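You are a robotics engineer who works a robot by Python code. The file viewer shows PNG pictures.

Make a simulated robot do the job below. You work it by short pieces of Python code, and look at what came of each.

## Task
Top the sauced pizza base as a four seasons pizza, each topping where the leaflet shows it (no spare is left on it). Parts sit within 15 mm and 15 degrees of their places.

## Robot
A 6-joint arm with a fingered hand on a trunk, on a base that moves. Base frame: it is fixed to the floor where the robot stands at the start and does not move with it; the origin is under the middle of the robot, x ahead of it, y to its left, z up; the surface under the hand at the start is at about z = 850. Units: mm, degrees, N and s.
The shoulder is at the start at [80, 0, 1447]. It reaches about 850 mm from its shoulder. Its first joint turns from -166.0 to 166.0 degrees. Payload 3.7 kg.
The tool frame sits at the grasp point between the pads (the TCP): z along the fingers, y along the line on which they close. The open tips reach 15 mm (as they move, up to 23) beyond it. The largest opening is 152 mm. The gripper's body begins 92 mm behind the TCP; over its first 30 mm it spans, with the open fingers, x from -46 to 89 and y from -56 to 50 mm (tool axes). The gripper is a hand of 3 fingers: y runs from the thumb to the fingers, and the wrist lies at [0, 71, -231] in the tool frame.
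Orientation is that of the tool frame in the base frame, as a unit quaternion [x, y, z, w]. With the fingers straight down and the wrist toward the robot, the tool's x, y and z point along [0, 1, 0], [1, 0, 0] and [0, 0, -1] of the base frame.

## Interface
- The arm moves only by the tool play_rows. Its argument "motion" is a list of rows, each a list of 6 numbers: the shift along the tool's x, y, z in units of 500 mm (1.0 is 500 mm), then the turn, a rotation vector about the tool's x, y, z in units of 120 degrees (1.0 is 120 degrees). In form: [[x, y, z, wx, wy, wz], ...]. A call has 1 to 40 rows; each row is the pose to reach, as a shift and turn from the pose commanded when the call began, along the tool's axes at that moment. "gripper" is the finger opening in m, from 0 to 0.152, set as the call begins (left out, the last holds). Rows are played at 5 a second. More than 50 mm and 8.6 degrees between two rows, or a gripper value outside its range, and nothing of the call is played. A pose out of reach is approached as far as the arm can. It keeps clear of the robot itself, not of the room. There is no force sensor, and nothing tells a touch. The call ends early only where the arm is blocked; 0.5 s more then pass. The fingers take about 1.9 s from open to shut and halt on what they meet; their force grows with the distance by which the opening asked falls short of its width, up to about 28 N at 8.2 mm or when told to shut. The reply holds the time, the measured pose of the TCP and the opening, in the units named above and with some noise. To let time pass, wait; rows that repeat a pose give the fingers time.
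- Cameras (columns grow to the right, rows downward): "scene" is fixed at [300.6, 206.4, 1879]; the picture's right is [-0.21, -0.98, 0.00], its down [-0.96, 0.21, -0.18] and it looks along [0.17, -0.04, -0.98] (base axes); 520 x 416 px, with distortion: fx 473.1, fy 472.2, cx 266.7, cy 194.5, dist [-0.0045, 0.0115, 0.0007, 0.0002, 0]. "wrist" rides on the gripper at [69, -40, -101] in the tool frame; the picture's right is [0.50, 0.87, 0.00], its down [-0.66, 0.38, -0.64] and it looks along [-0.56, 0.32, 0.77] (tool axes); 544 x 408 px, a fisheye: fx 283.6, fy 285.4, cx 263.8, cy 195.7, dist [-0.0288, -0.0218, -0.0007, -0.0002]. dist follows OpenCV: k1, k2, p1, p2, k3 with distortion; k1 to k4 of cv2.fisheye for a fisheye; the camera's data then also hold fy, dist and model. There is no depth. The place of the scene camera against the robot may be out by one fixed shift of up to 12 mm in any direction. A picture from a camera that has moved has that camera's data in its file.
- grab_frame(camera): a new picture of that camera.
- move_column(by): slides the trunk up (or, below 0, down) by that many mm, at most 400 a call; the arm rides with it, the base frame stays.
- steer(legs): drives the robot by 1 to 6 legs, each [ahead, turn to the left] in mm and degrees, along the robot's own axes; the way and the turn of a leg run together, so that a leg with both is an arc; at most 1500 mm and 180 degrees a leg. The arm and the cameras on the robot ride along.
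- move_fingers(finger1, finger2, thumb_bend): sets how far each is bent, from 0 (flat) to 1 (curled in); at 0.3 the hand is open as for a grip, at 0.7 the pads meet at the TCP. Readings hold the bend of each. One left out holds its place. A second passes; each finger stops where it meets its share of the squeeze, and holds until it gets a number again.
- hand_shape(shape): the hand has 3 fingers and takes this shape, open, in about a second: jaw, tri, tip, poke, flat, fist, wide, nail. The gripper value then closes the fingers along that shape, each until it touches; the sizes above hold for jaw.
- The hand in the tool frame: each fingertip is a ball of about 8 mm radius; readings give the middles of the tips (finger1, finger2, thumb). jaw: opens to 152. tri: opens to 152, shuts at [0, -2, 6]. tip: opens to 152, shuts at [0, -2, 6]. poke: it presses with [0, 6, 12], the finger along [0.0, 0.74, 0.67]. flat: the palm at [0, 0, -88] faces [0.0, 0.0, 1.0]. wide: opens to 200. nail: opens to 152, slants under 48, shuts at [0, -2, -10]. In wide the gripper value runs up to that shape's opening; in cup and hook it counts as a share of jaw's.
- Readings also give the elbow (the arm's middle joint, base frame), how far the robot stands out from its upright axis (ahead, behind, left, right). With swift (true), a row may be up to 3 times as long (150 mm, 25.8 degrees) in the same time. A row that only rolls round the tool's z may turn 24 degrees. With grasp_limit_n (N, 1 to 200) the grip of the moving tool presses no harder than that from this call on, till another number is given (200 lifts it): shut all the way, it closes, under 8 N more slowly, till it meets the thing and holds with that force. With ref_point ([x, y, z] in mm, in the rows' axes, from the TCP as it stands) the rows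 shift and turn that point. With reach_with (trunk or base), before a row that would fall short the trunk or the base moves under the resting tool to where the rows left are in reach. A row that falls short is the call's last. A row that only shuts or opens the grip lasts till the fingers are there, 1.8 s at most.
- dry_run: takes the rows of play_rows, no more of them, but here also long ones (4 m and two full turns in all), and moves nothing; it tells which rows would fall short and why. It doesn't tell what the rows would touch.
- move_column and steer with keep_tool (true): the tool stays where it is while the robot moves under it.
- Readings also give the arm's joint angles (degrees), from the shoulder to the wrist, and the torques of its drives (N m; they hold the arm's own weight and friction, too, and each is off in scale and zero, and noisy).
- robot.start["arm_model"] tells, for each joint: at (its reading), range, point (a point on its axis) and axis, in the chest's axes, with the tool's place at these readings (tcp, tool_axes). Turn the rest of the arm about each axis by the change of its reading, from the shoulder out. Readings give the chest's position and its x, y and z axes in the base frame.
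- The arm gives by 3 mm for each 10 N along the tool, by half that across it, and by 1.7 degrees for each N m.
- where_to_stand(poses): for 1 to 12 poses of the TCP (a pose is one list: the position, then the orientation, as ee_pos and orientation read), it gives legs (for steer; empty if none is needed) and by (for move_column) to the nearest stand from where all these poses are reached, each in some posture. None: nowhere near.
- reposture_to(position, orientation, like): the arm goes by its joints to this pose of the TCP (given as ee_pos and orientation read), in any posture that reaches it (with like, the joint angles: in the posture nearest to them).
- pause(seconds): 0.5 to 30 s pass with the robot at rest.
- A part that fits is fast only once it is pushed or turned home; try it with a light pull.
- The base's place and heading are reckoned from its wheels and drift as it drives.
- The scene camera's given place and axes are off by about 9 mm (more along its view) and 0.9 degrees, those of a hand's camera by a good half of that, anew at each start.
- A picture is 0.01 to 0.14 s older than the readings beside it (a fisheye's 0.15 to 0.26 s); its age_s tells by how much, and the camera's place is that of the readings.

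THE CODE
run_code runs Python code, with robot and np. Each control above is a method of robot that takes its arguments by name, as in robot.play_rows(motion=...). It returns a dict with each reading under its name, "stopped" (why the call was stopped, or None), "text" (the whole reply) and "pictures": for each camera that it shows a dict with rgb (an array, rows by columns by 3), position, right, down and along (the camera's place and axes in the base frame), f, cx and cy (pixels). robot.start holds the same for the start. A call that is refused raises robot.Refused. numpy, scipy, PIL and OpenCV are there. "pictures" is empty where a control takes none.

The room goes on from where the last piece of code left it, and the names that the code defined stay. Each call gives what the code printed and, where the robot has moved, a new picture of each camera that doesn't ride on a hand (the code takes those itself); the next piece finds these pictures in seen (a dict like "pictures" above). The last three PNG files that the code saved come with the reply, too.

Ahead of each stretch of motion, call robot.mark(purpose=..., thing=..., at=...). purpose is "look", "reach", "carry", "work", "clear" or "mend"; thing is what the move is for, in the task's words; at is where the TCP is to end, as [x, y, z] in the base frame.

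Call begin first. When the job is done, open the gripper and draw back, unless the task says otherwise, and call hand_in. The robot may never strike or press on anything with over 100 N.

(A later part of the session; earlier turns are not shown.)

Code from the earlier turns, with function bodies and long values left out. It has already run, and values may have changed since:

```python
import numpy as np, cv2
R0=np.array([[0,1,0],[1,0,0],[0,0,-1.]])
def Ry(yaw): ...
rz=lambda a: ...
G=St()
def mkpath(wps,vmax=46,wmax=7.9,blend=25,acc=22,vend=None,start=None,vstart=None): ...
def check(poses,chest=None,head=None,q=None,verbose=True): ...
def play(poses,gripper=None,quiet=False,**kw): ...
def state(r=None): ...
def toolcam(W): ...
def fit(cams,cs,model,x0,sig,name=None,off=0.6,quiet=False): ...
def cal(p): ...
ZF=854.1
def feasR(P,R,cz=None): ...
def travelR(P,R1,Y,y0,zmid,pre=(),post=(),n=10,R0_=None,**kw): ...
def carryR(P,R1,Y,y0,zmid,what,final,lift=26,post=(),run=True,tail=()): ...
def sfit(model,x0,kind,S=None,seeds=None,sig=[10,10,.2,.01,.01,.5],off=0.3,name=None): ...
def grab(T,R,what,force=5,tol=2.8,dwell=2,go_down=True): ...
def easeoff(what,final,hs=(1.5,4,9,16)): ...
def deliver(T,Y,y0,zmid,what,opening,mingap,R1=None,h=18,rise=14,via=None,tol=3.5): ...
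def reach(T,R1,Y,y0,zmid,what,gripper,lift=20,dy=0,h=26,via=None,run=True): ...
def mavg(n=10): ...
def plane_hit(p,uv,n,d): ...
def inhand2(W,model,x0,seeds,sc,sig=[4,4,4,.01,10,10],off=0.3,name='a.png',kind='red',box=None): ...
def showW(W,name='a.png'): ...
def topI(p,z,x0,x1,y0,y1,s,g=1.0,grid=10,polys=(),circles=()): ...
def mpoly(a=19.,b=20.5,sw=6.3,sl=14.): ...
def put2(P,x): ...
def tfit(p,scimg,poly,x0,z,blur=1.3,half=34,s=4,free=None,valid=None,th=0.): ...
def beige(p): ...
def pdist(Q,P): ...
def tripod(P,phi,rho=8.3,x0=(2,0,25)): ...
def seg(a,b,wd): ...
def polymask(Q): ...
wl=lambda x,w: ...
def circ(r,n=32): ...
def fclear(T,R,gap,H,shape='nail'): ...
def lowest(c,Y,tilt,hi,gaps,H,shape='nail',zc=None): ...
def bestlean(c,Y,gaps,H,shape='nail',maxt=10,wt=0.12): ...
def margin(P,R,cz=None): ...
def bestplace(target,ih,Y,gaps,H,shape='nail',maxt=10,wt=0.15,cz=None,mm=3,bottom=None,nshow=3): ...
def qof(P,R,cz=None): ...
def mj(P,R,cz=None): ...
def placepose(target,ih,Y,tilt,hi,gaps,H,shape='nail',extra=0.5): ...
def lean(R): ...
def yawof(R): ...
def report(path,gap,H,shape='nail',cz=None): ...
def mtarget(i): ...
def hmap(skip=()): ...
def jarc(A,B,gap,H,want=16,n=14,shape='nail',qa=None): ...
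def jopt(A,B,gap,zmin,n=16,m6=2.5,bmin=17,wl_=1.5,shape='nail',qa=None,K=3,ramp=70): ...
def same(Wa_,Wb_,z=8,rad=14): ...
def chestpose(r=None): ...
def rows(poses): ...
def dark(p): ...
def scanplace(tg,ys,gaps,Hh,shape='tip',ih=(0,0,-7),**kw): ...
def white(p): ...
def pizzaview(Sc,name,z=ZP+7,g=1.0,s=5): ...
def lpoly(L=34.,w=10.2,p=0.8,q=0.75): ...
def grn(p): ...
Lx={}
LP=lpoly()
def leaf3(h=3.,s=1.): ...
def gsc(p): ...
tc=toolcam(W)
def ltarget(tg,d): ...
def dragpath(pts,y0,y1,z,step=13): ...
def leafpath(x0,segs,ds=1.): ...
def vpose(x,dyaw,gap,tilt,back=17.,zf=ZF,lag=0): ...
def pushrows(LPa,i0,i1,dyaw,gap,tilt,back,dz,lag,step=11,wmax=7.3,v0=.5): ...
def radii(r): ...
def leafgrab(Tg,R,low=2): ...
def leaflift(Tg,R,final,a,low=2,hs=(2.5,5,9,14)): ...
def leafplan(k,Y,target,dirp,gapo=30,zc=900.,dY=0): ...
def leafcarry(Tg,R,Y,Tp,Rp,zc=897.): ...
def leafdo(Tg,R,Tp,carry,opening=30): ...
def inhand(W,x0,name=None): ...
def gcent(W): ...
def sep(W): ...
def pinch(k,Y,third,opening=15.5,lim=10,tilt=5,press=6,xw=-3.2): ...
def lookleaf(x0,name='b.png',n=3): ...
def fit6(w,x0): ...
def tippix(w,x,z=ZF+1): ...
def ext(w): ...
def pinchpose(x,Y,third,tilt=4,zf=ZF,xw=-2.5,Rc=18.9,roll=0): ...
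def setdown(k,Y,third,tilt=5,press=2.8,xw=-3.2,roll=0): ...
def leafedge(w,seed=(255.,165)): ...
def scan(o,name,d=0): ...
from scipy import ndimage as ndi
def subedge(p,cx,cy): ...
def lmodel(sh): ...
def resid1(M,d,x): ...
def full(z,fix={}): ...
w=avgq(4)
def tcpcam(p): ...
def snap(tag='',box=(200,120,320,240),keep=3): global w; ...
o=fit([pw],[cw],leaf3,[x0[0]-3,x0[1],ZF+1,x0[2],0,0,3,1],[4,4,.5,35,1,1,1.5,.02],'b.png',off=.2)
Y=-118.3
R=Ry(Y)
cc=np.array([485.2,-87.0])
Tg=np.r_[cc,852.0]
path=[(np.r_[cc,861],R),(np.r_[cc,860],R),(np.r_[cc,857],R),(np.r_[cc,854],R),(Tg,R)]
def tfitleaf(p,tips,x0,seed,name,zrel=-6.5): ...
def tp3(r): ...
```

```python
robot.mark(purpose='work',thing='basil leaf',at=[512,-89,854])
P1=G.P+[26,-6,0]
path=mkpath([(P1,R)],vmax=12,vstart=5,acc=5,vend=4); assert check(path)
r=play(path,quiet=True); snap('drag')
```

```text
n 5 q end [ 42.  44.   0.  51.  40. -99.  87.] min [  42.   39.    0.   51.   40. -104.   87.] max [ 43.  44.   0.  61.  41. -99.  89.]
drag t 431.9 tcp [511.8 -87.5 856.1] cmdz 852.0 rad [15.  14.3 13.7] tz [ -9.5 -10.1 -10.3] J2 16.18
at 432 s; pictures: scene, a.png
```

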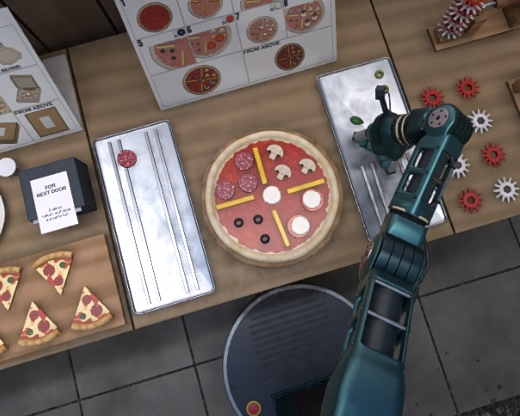

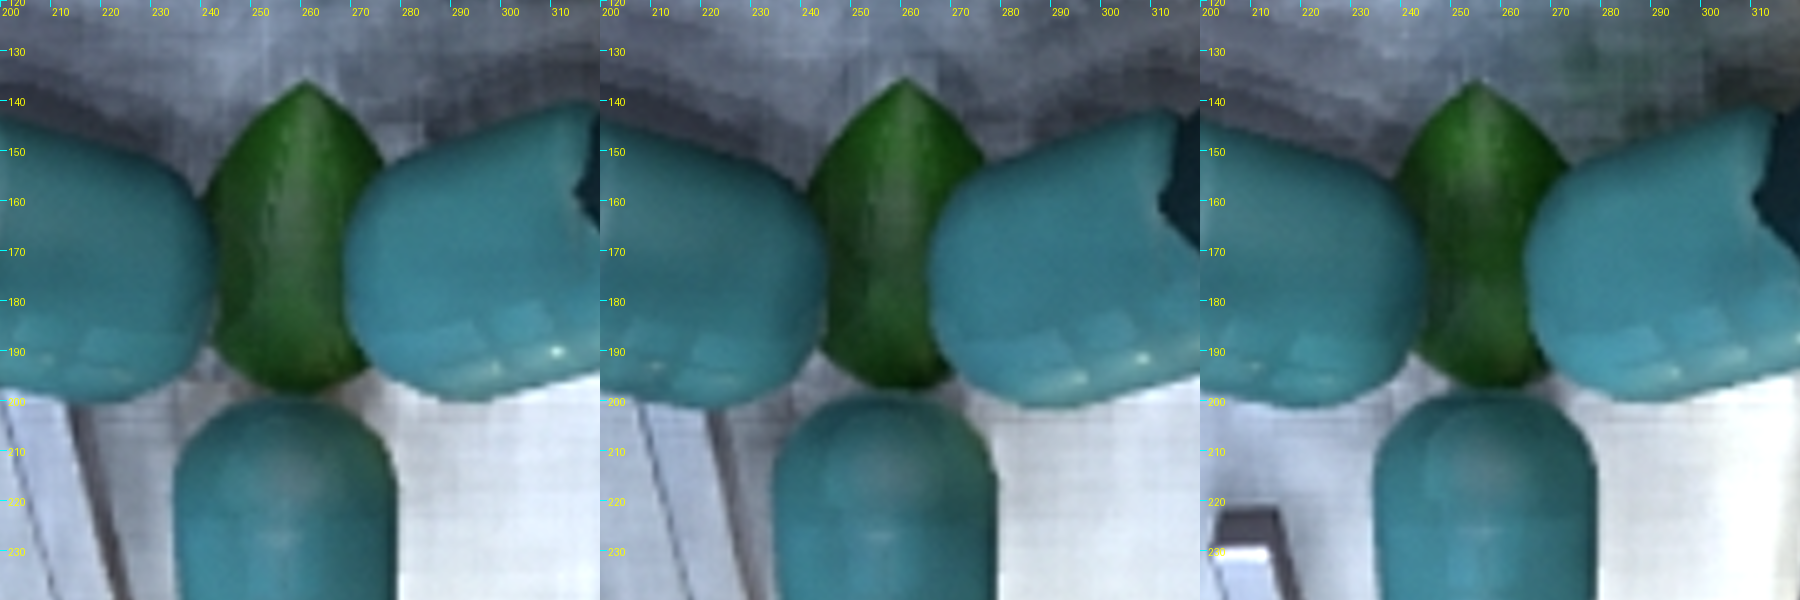

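```python
robot.mark(purpose='reach',thing='basil leaf',at=[512,-88,852])
P1=G.P.copy()
r=play([(P1+[0,0,2],R),(P1+[0,0,2],R),(P1+[0,0,1],R)],gripper=25,grasp_limit_n=200,quiet=True)
Tg=P1+[1,-0.3,-3.0]
r=play([(Tg+[0,0,2],R),(Tg,R)],quiet=True); snap('down')
r=play([(Tg,R)],gripper=12,grasp_limit_n=1,quiet=True); snap('close')
G.last=robot.pause(seconds=0.5); snap('wait')
```

```text
down t 433.7 tcp [513.2 -89.6 853.4] cmdz 849.0 rad [19.6 20.7 20.8] tz [ -9.9 -10.1  -9.9] J2 16.57
close t 434.4 tcp [513.3 -89.8 853.5] cmdz 849.0 rad [15.9 18.5 17.3] tz [-11.3 -10.1 -10.4] J2 16.01
wait t 434.9 tcp [513.3 -89.9 853. ] cmdz 849.0 rad [17.5 17.8 17.7] tz [-10.9 -10.6 -11.4] J2 16.09
at 435 s; pictures: scene, a.png
```

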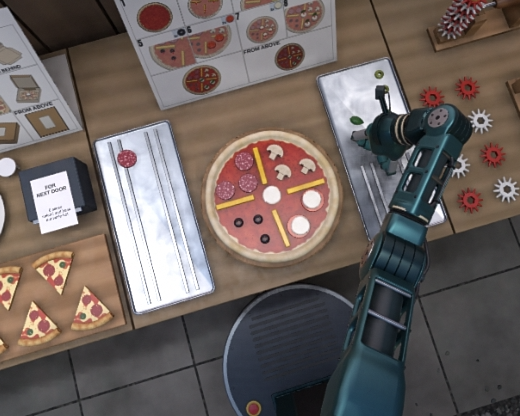

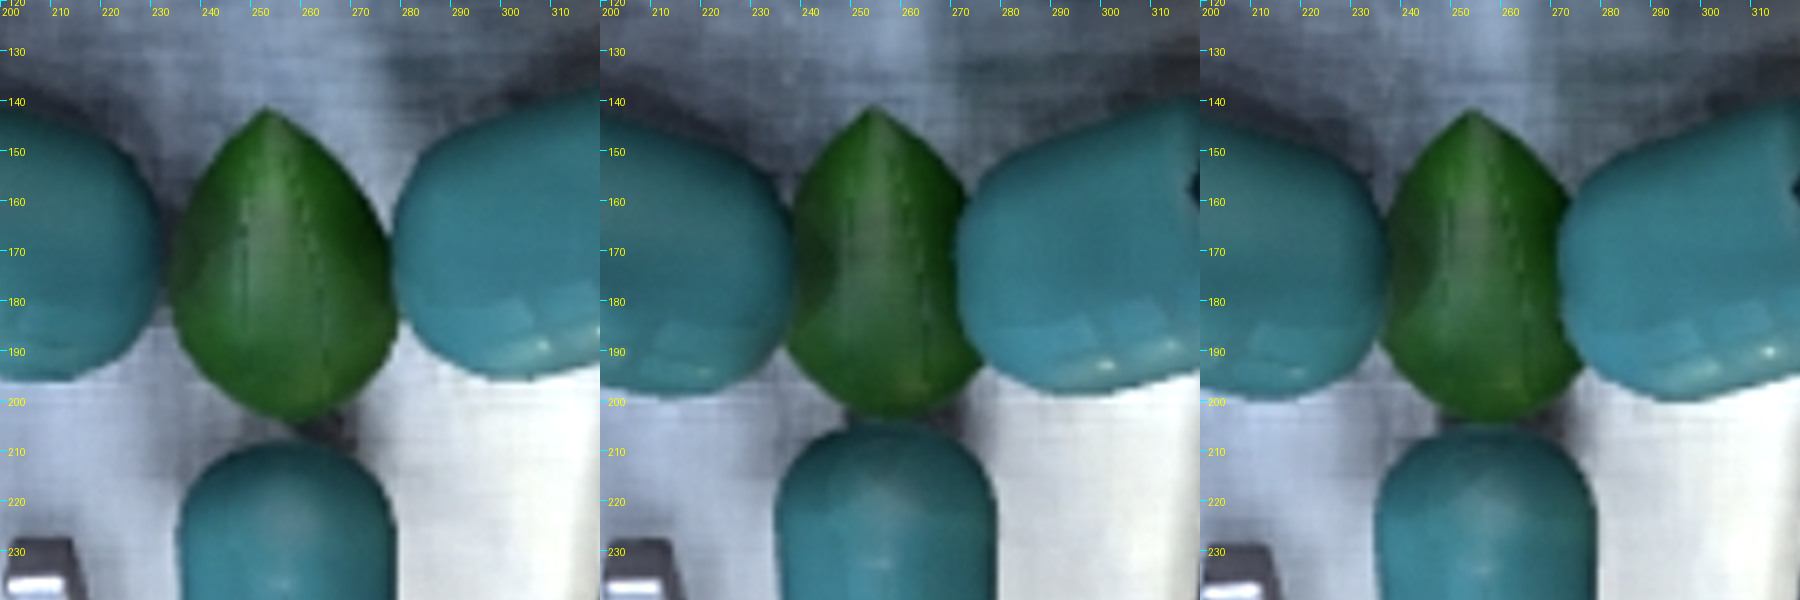

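```python
robot.mark(purpose='carry',thing='basil leaf',at=[457,168,884])
def meas_px(w):
    a=w['rgb'].astype(np.float32); f=(a[...,2]-0.6*a[...,1]-0.25*a[...,0])
    row=ndi.gaussian_filter(a[...,2]/(a[...,1]+5),0.6)[168:177].mean(0)
    xs=np.arange(225,290); g=row[225:290]<0.72; i=np.nonzero(g)[0]
    return (int(xs[i[0]]),int(xs[i[-1]])) if len(i) else None
for dz in (1.5,2.4):
    r=play([(Tg+[0,0,dz-0.4],R),(Tg+[0,0,dz],R)],quiet=True); snap('dz %.1f'%dz); print(meas_px(w))
```

```text
dz 1.5 t 435.4 tcp [513.  -90.1 853.2] cmdz 850.5 rad [16.7 17.8 18. ] tz [-11.3 -10.6 -10.3] J2 15.75
(238, 270)
dz 2.4 t 435.9 tcp [512.8 -90.1 853.3] cmdz 851.4 rad [17.  17.8 18. ] tz [-10.2 -10.6 -10.3] J2 17.63
(238, 270)
at 436 s; pictures: scene, a.png
```

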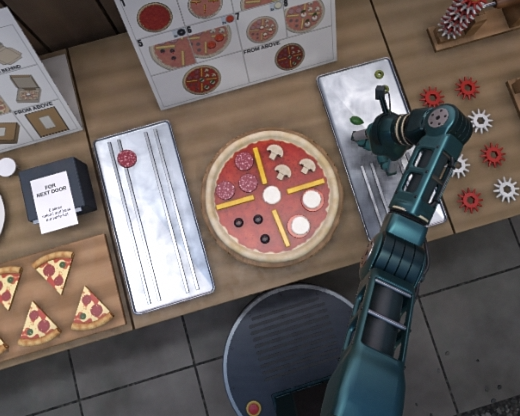

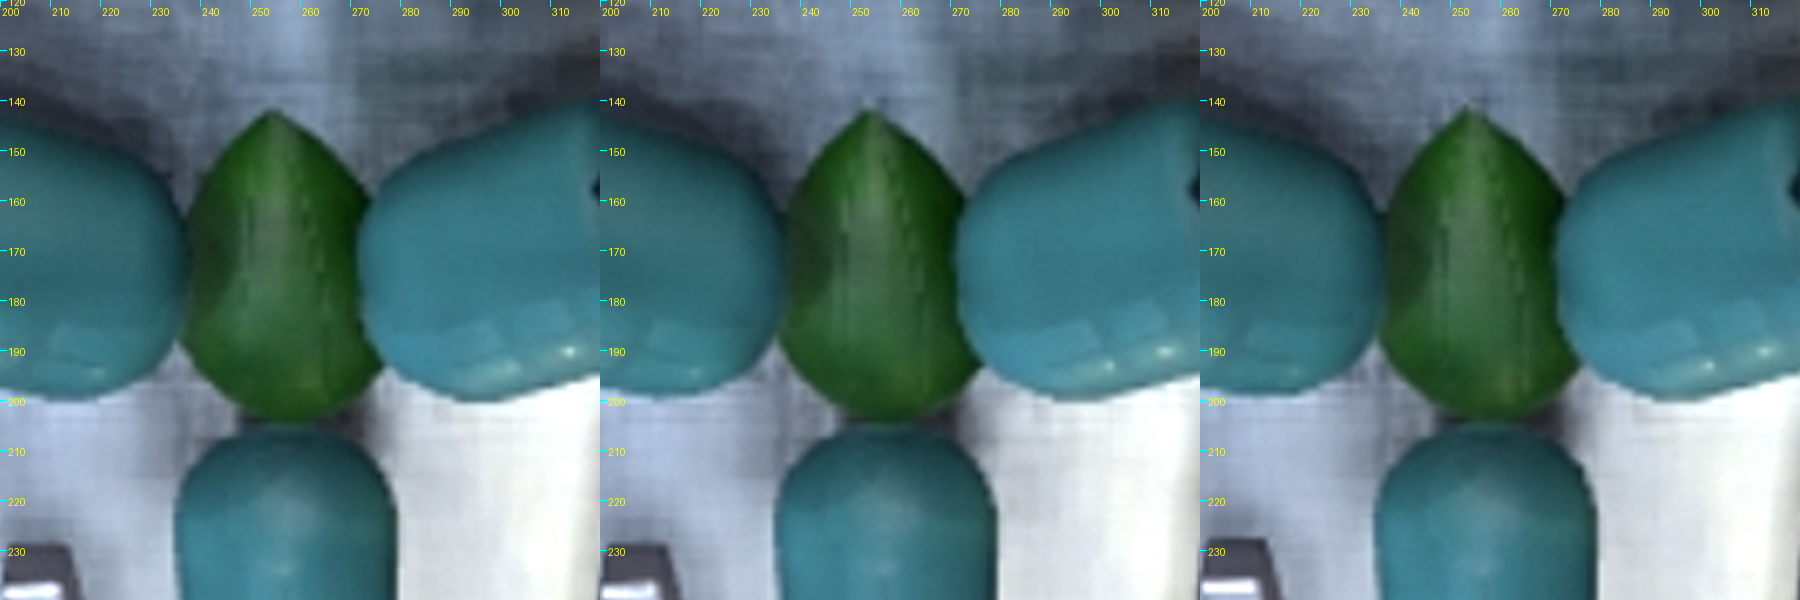

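```python
for dz in (3.2,4.0):
    r=play([(Tg+[0,0,dz-0.4],R),(Tg+[0,0,dz],R)],quiet=True); snap('dz %.1f'%dz); print(meas_px(w))
```

```text
dz 3.2 t 436.8 tcp [512.6 -90.2 854.1] cmdz 852.2 rad [16.9 15.8 17.9] tz [-10.4 -10.3  -9.4] J2 17.45
(238, 271)
dz 4.0 t 437.6 tcp [512.  -88.4 854.4] cmdz 853.0 rad [14.7 15.8 14.7] tz [ -9.8 -10.3  -9.8] J2 16.97
(244, 266)
at 438 s; pictures: scene, a.png
```

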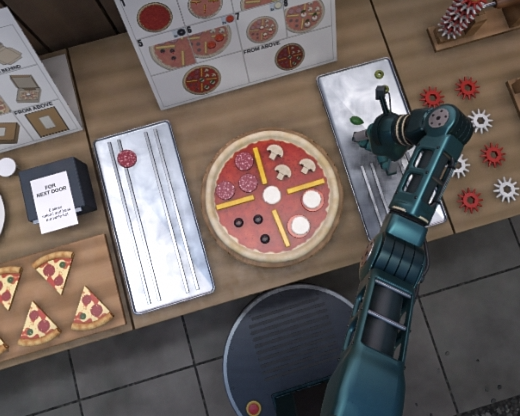

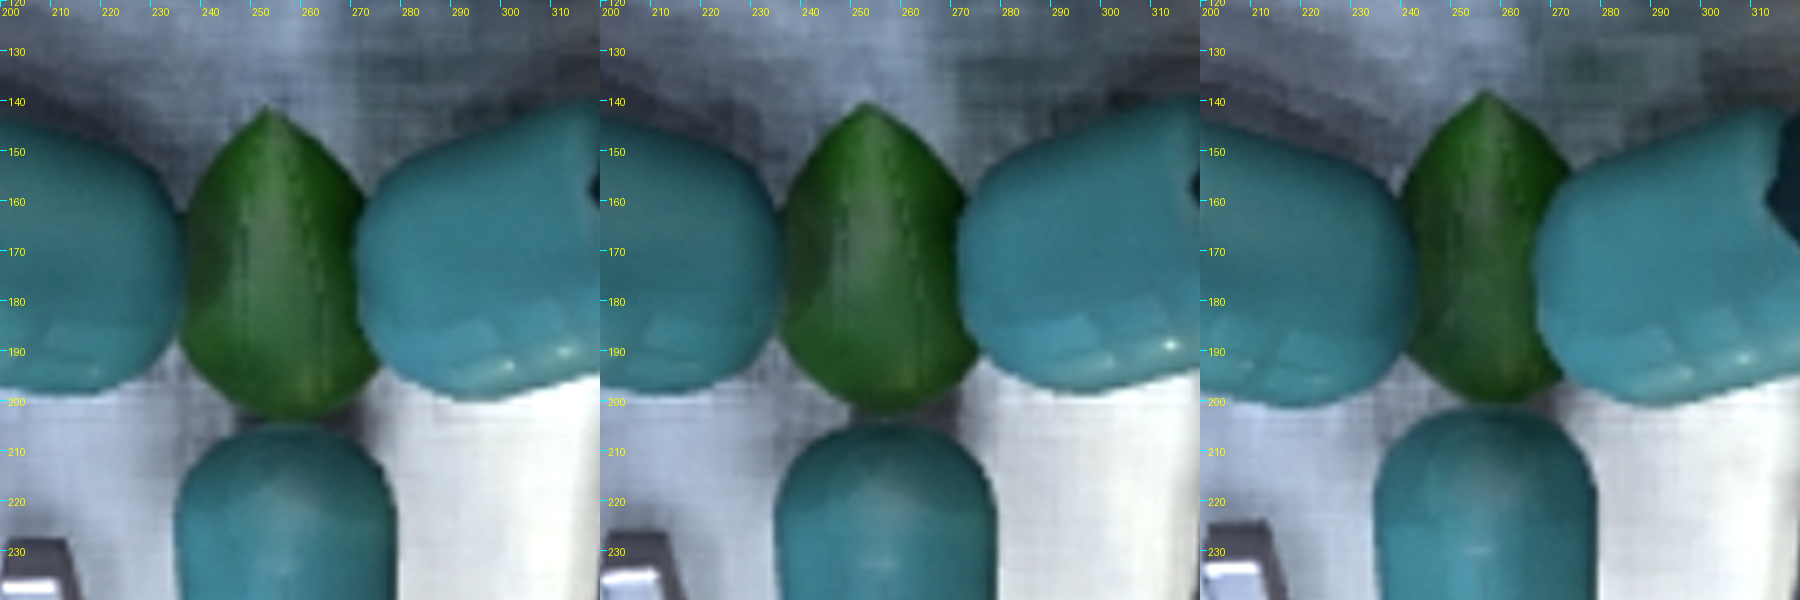

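```python
r=play([(G.P,R)],gripper=8,grasp_limit_n=3,quiet=True); snap('squeeze'); print(meas_px(w))
```

```text
squeeze t 438.1 tcp [511.7 -88.2 854.5] cmdz 853.0 rad [13.  14.5 14.1] tz [-11.1 -10.2 -10.6] J2 17.51
(244, 264)
at 438 s; pictures: scene, a.png
```

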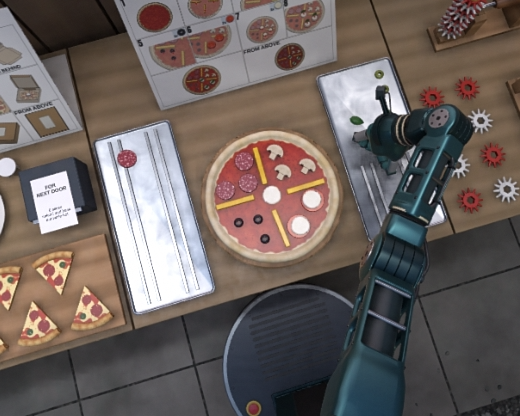

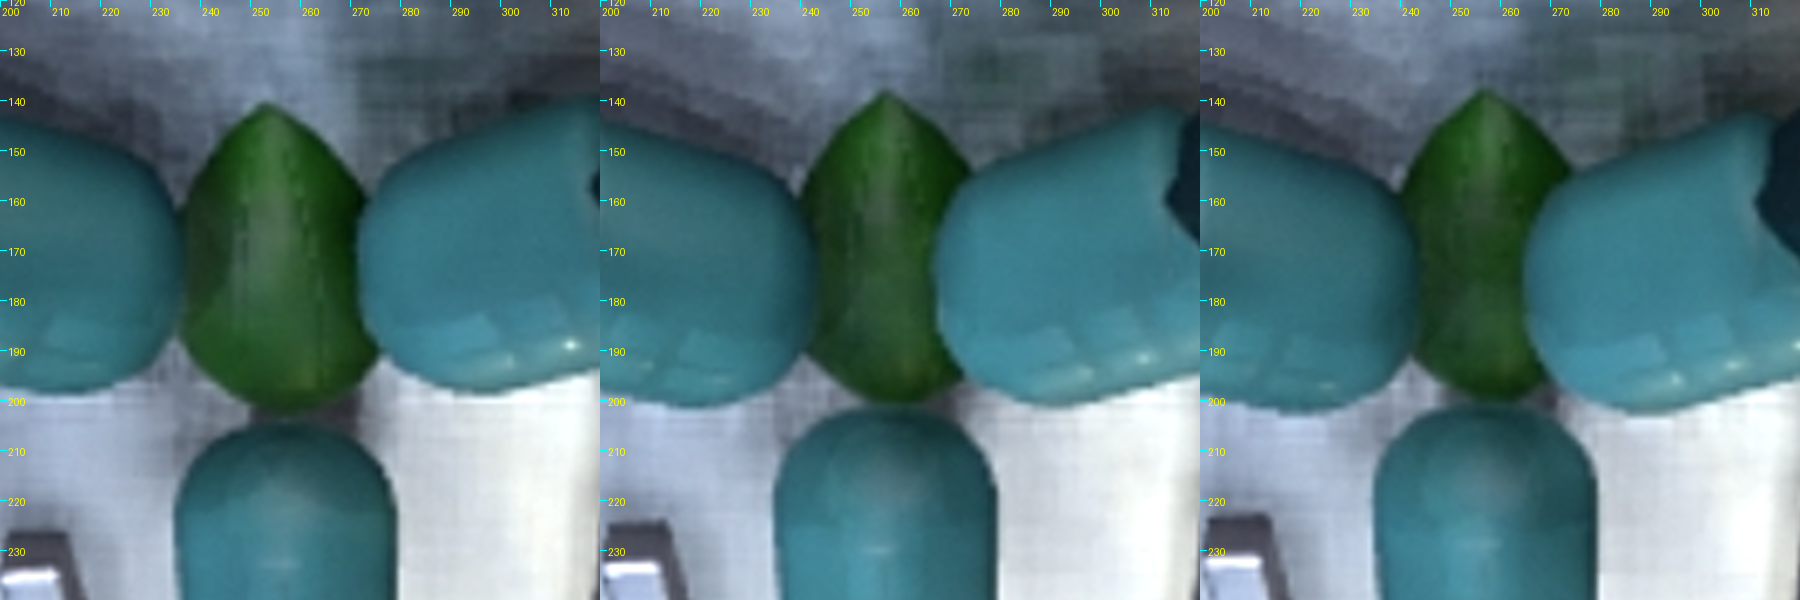

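```python
P1=G.P.copy()
r=play([(P1+[0,0,2],R),(P1+[0,0,5],R),(P1+[0,0,8],R)],quiet=True); snap('lift'); print(meas_px(w))
```

```text
lift t 439.2 tcp [512.7 -89.  862.5] cmdz 861.0 rad [11.9 12.4 11.8] tz [-10.6 -11.5  -9.9] J2 18.26
(249, 259)
at 439 s; pictures: scene, a.png
```

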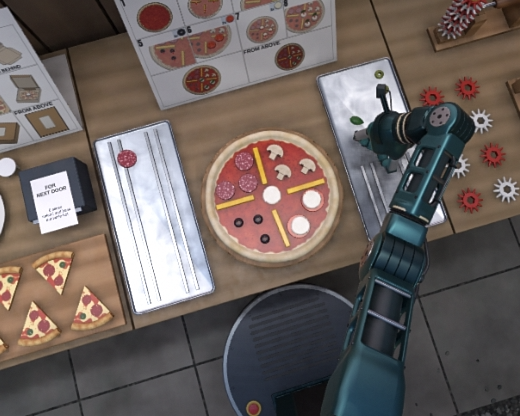

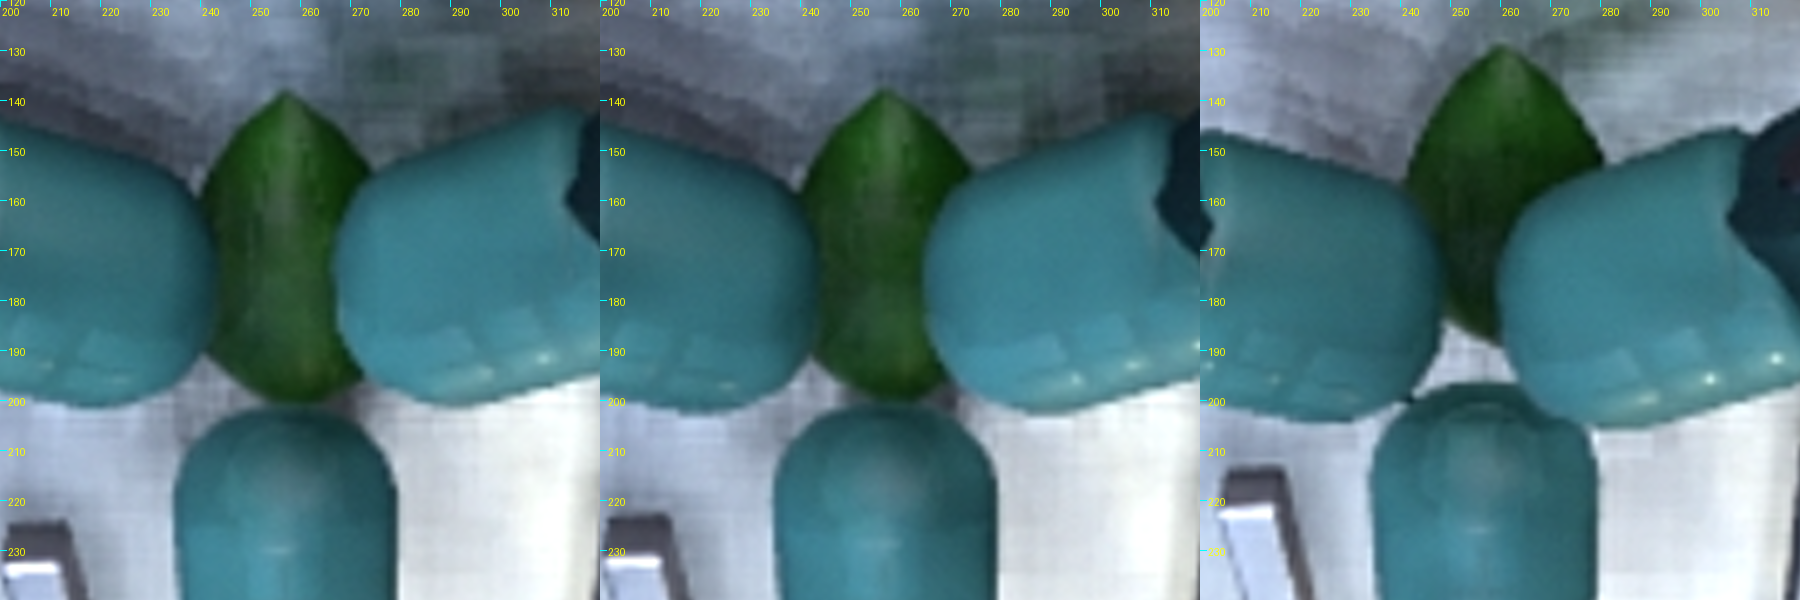

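```python
robot.mark(purpose='reach',thing='basil leaf',at=[512,-91,852])
P1=G.P.copy()
r=play([(P1+[0,-0.7,-1],R),(P1+[0,-1.3,-2],R),(P1+[0,-1.3,-3],R)],gripper=23,grasp_limit_n=200,quiet=True); snap('open')
pw=cal(w); cw=leafedge(w,(256.,160))
o=fit([pw],[cw],leaf3,[518,-91,ZF+1,5,0,0,3,1],[4,4,.5,35,1,1,1.5,.02],None,off=.2); print(o.round(2)[[0,1,3]], tcpcam(w)[0].round(1), G.P.round(1))
```

```text
open t 440.2 tcp [513.2 -90.1 858.4] cmdz 858.0 rad [19.8 19.7 19.8] tz [-10.3 -10.  -10.3] J2 18.4
fit [519.9 -90.2 854.9   3.3  -0.9  -0.    3.    1. ] med res 0.16 n 138
[519.86 -90.17   3.26] [513.2 -90.1 858.4] [512.2 -90.6 858. ]
at 440 s; pictures: scene, a.png
```

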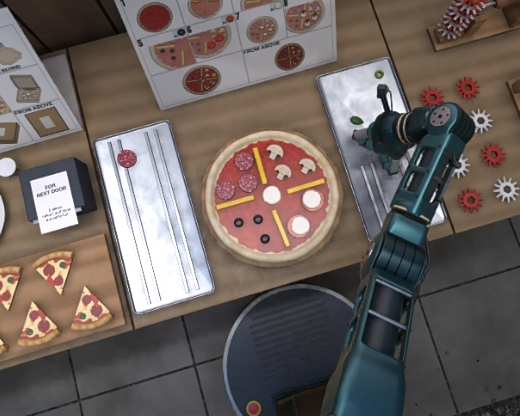

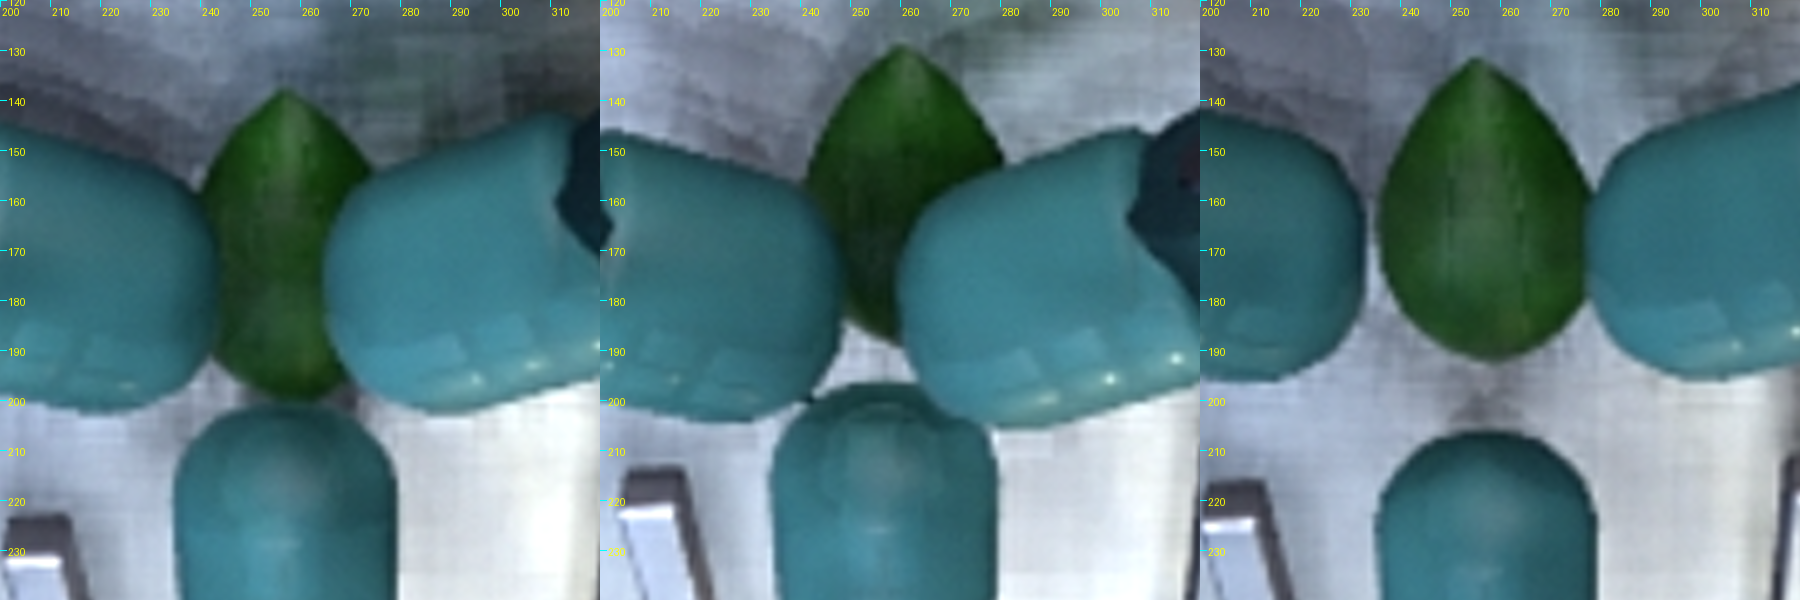

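```python
Tg=np.array([513.2,-91.5,849.6])
r=play([(Tg+[0,0,6],R),(Tg+[0,0,2.5],R),(Tg,R)],quiet=True); snap('down')
r=play([(Tg,R)],gripper=16,grasp_limit_n=200,quiet=True); snap('close'); print(meas_px(w))
```

```text
down t 441.1 tcp [513.6 -90.9 851.6] cmdz 849.6 rad [19.8 19.7 19.8] tz [-10.3 -10.  -10.3] J2 16.28
close t 442.0 tcp [513.9 -91.  851.6] cmdz 849.6 rad [10.1 12.  13.1] tz [-13.8 -12.8 -10.9] J2 15.75
(251, 259)
at 442 s; pictures: scene, a.png
```

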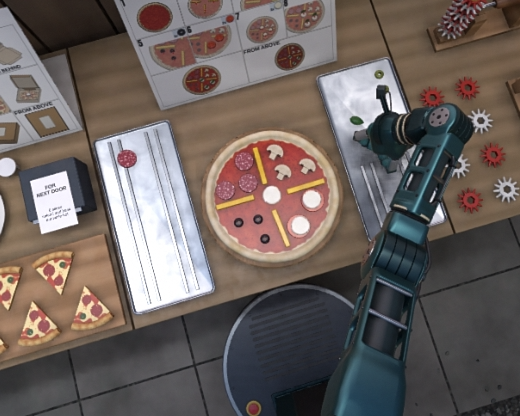

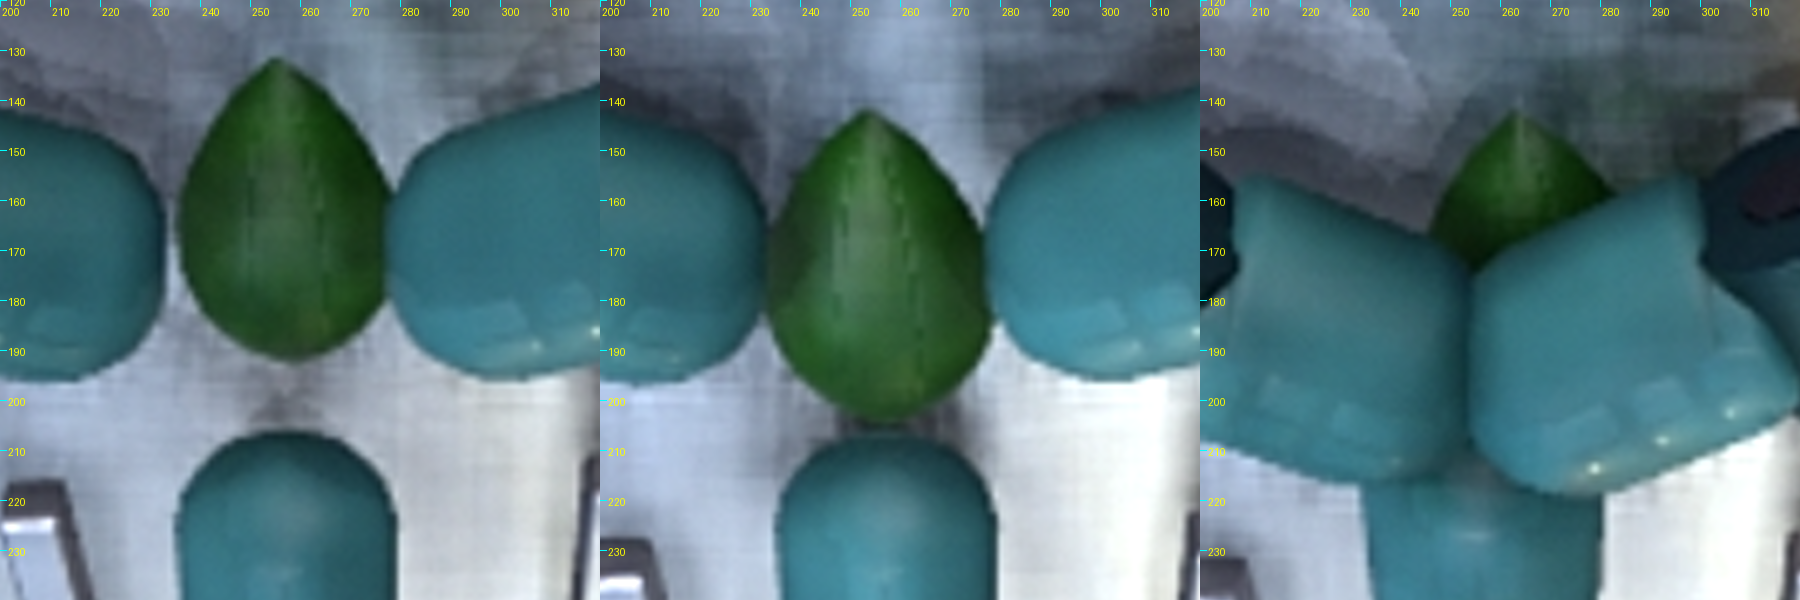

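```python
robot.mark(purpose='mend',thing='basil leaf',at=[517,-95,857])
r=play([(Tg+[0,0,4],R),(Tg+[1,-2,7],R),(Tg+[2,-3.5,7],R),(Tg+[3,-3.5,7],R)],gripper=27,grasp_limit_n=1,quiet=True)
G.last=robot.pause(seconds=0.5); snap('open'); w0=w
pw=cal(w); cw=leafedge(w,(256.,165))
o=fit([pw],[cw],leaf3,[519,-94,ZF+1,3,0,0,3,1],[4,4,.5,35,1,1,1.5,.02],None,off=.2); print(o.round(2)[[0,1,3]], tcpcam(w)[0].round(1), G.P.round(1))
```

```text
open t 443.7 tcp [517.5 -95.1 858.5] cmdz 856.6 rad [21.5 22.  22.5] tz [ -9.8 -10.4  -9.6] J2 17.7
fit [ 5.197e+02 -9.600e+01  8.550e+02  6.300e+00 -5.000e-01 -1.000e-01
  3.000e+00  1.000e+00] med res 0.14 n 170
[519.75 -95.99   6.26] [517.5 -95.1 858.5] [516.2 -95.  856.6]
at 444 s; pictures: scene, a.png
```

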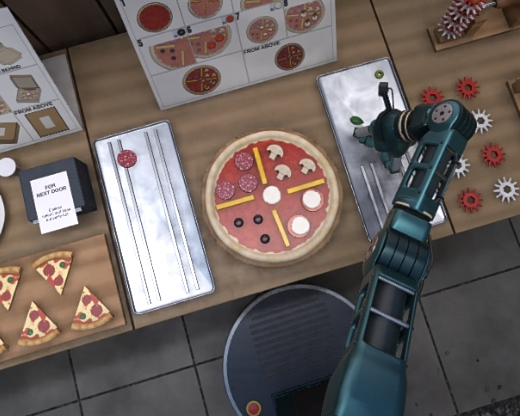

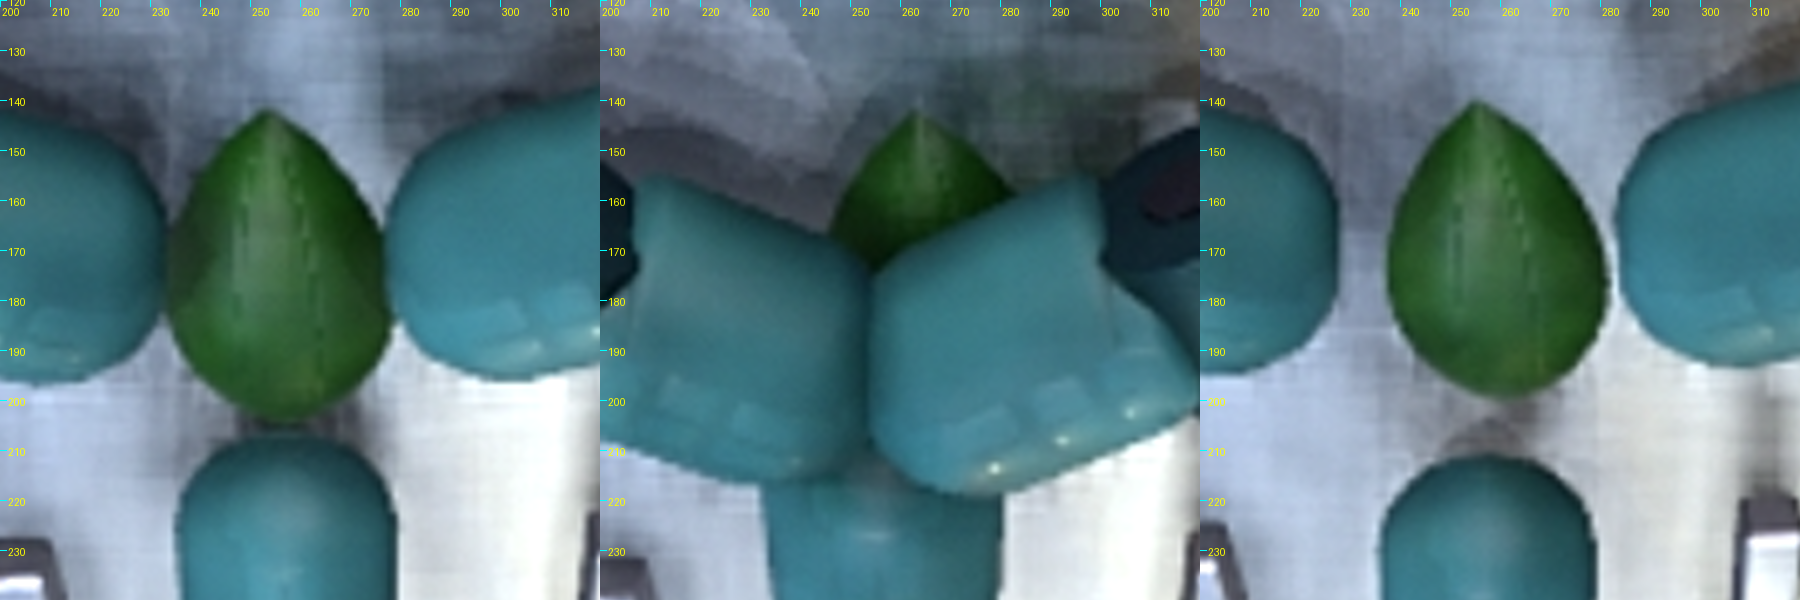

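```python
Lx['LC']=o[[0,1,3]]
Tt=np.array([520.1,-97.6,850.6]); robot.mark(purpose='work',thing='basil leaf',at=[521,-98,853])
r=play([(Tt+[-1,0.7,5.5],R),(Tt+[0,0,4],R),(Tt+[0,0,2],R),(Tt,R),(Tt,R)],quiet=True); snap('press')
for p_,sd in ((w0,170),(w,185)):
    pw=cal(p_); cw=leafedge(p_,(257.,sd)); x0=Lx['LC']
    o=fit([pw],[cw],leaf3,[x0[0],x0[1],ZF+1,x0[2],0,0,3,1],[4,4,.1,35,15,15,.1,.002],None,off=.2,quiet=True); print(o.round(2), tippix(p_,x0)[0], cw[cw[:,1].argmin()].round(1))
```

```text
press t 445.1 tcp [521.5 -97.3 852. ] cmdz 850.6 rad [21.5 21.9 22.5] tz [ -9.8 -10.4  -9.6] J2 17.12
[519.71 -96.   855.1    5.81  -2.01  -1.04   3.     1.  ] [254.9, 139.4] [254.9 140.6]
[522.05 -95.55 855.1    6.24  -1.32  -1.75   3.     1.  ] [249.2, 155.3] [247.1 151.6]
at 445 s; pictures: scene, a.png
```

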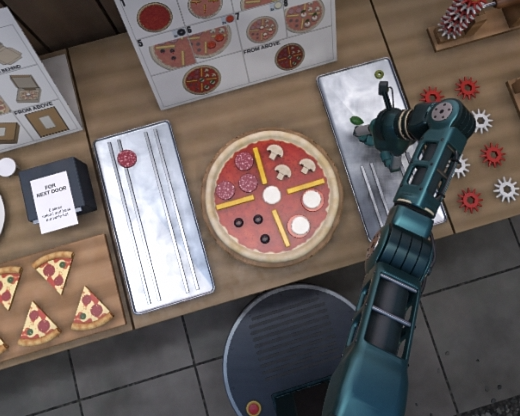

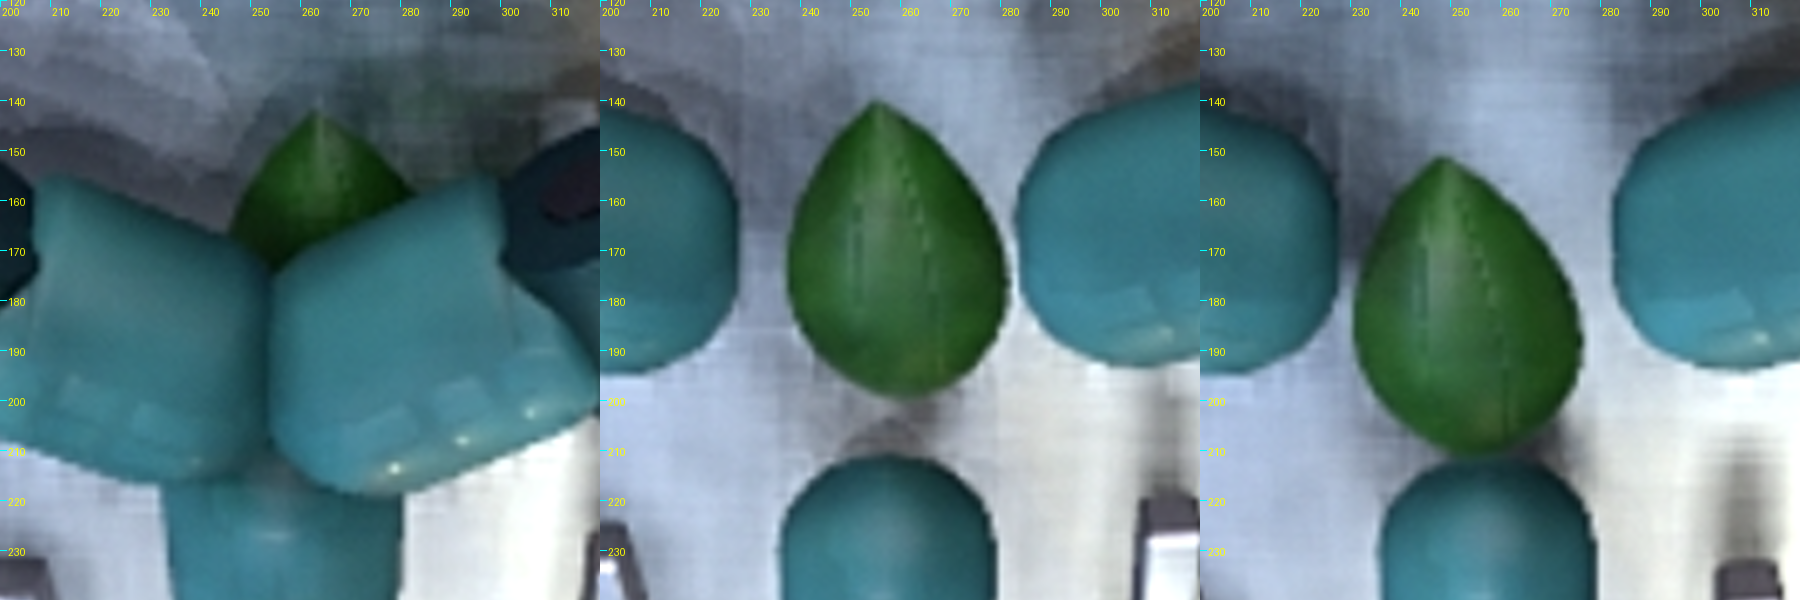

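```python
Lx['LC']=np.array([522.0,-95.6,6.2]); Y=-116.; R=Ry(Y)
c=put2(np.array([[-5.0,0]]),Lx['LC'])[0]; print(c)
robot.mark(purpose='mend',thing='basil leaf',at=[517,-96,892])
path=mkpath([(np.r_[c+[-1,0],893],R)],vstart=14,vend=14); assert check(path)
r=play(path,quiet=True)
r=robot.hand_shape(shape='tip'); G.last=r; state()
robot.mark(purpose='reach',thing='basil leaf',at=[517,-96,869])
r=play([(np.r_[c+[-1,0],893],R)],gripper=27,grasp_limit_n=200,quiet=True); state()
r=play([(np.r_[c+[-1,0],884],R),(np.r_[c+[-1,0],877],R),(np.r_[c+[-1,0],874],R)],quiet=True); snap('tip',box=(195,85,315,205))
print(feasR(np.r_[c,868],R))
```

```text
[517.02924518 -96.13999678]
n 3 q end [  42.   48.    0.   53.   41. -105.   89.] min [  42.   48.    0.   45.   40. -105.   85.] max [ 42.  48.   0.  53.  41. -98.  89.]
tips [[68.9, 39.8, 7.5], [-69.5, 40.6, 6.7], [0.1, -80.0, 6.2]] bend [0.32, 0.32, 0.33] tq [-0.07, 18.37, 3.1, 5.72, 0.69, -0.39, 0.04] gap 143.0
tips [[17.9, 9.7, 5.7], [-17.9, 10.7, 6.3], [0.1, -22.1, 5.6]] bend [0.63, 0.63, 0.62] tq [-0.04, 17.76, 2.75, 5.4, 0.72, -0.41, 0.02] gap 27.2
tip t 450.8 tcp [517.1 -95.8 876.4] cmdz 874.0 rad [21.4 22.5 22.1] tz [6.2 6.7 5.6] J2 17.37
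 14(J6)
at 451 s; pictures: scene, a.png
```

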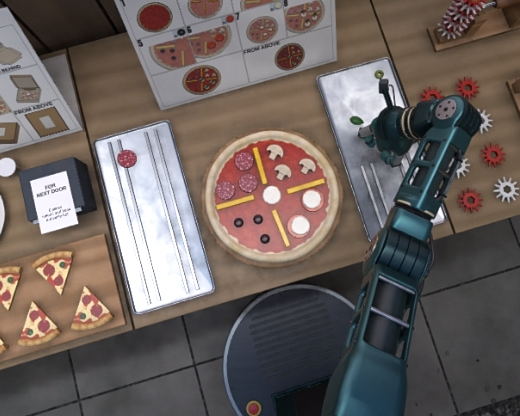

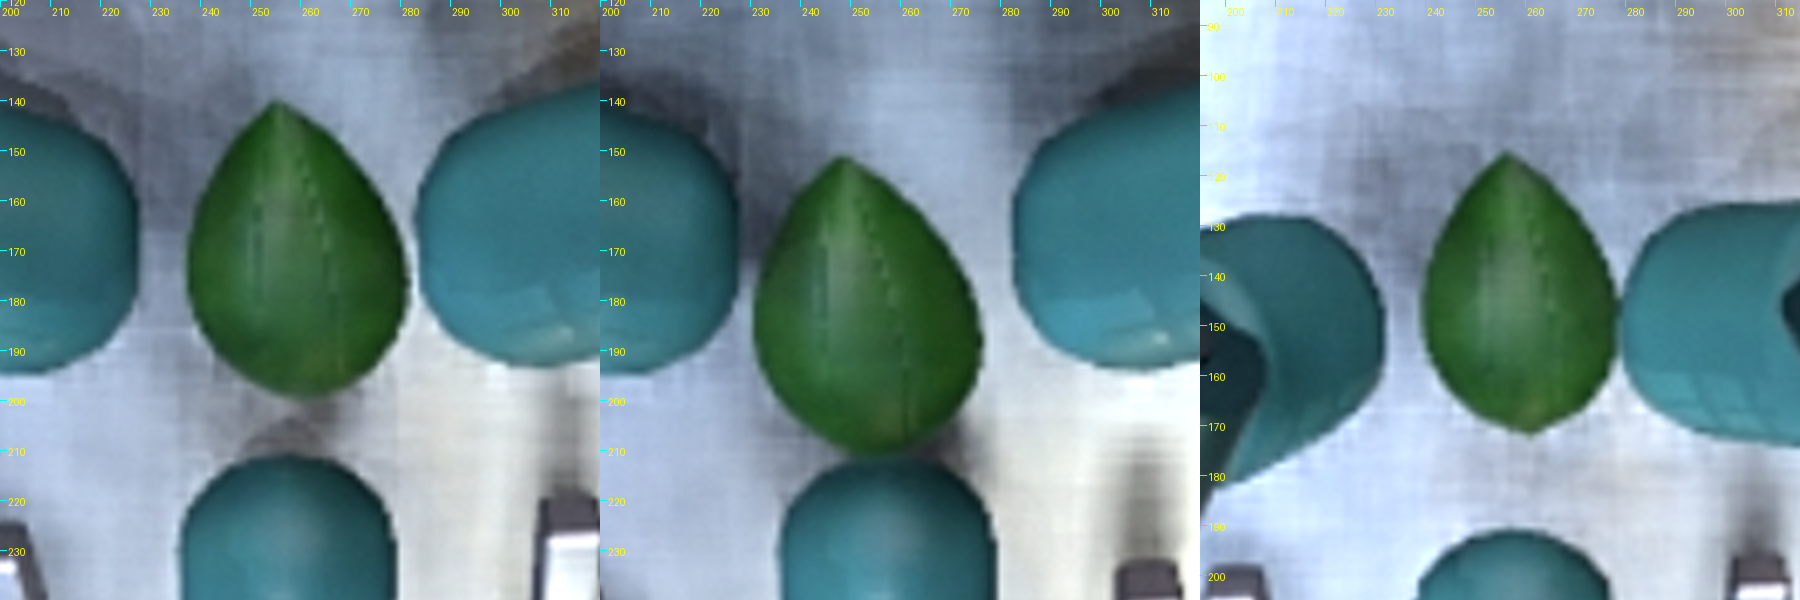

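```python
pw=cal(w); cw=leafedge(w,(257.,145)); x0=Lx['LC']
o=fit([pw],[cw],leaf3,[x0[0],x0[1],ZF+1,x0[2],0,0,3,1],[4,4,.5,35,1,1,1.5,.02],None,off=.2); print(o.round(2)[[0,1,3]], tcpcam(w)[0].round(1), G.P.round(1))
BT=(195,95,315,215)
Tg=np.r_[G.P[:2]+[0,-1.2],865.6]
r=play([(Tg+[0,0,5],R),(Tg+[0,0,2],R),(Tg,R)],quiet=True); snap('down',box=BT)
r=play([(Tg,R)],gripper=13,grasp_limit_n=3,quiet=True); snap('close',box=BT)
```

```text
fit [ 5.232e+02 -9.610e+01  8.549e+02  7.400e+00 -8.000e-01 -1.000e-01
  3.000e+00  1.000e+00] med res 0.16 n 146
[523.19 -96.13   7.38] [517.1 -95.8 876.4] [516.  -96.1 874. ]
down t 451.6 tcp [515.6 -97.5 870.2] cmdz 865.6 rad [21.4 22.5 22.1] tz [6.2 6.7 5.6] J2 16.05
close t 456.8 tcp [516.9 -97.1 869.2] cmdz 865.6 rad [13.5 12.9 15.6] tz [4.  3.3 5.7] J2 16.47
at 457 s; pictures: scene, a.png
```

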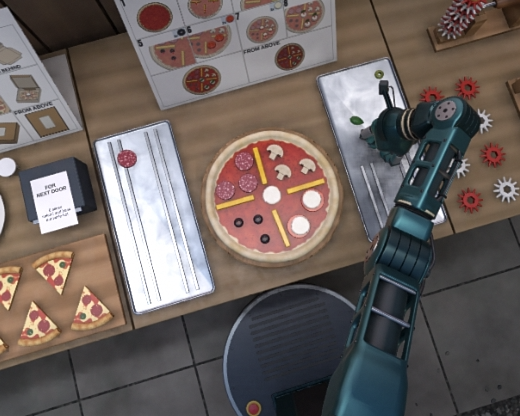

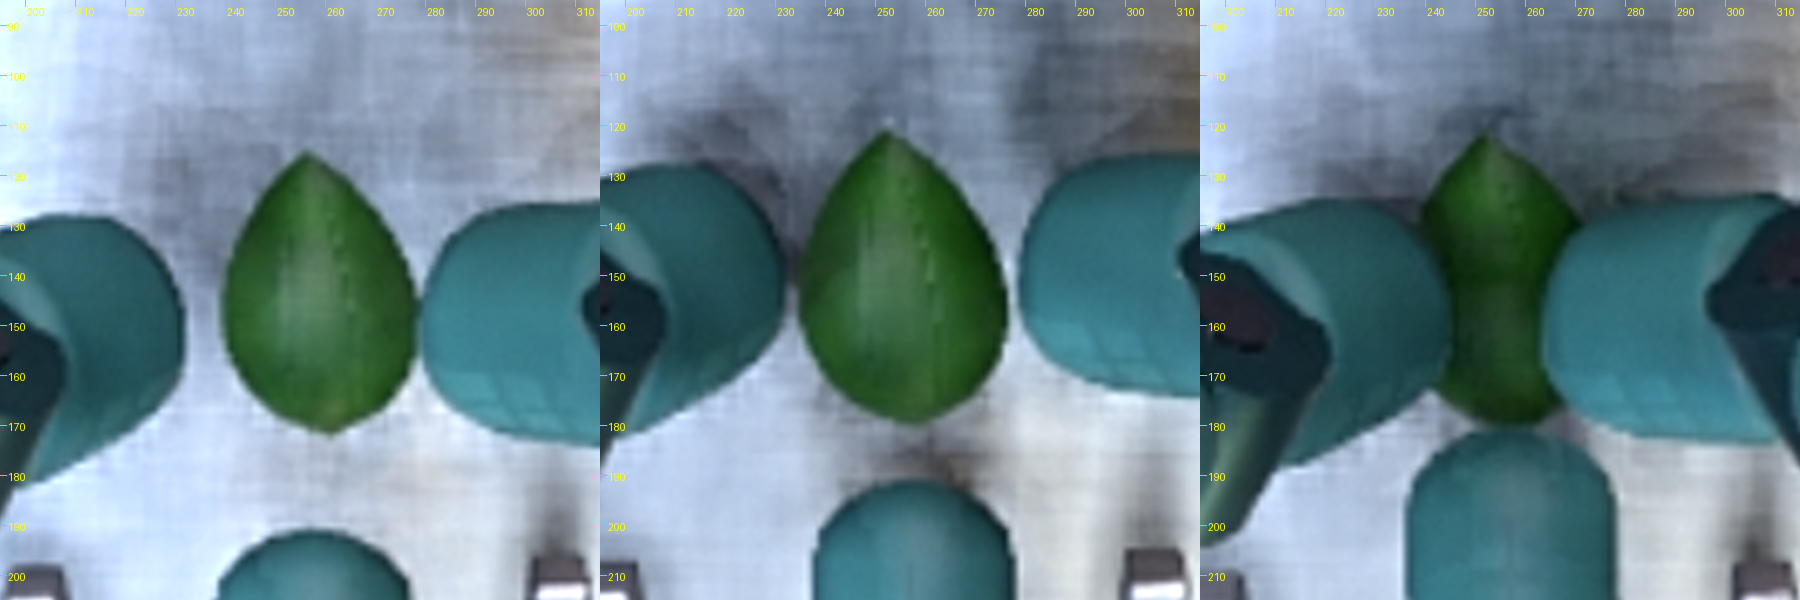

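```python
robot.mark(purpose='carry',thing='basil leaf',at=[457,168,900])
r=play([(Tg+[0,0,3],R),(Tg+[0,0,7],R),(Tg+[0,0,12],R)],quiet=True); snap('lift',box=BT)
```

```text
lift t 457.9 tcp [517.4 -96.9 879.3] cmdz 877.6 rad [12.6 12.8 13.8] tz [4.1 3.4 5. ] J2 18.25
at 458 s; pictures: scene, a.png
```

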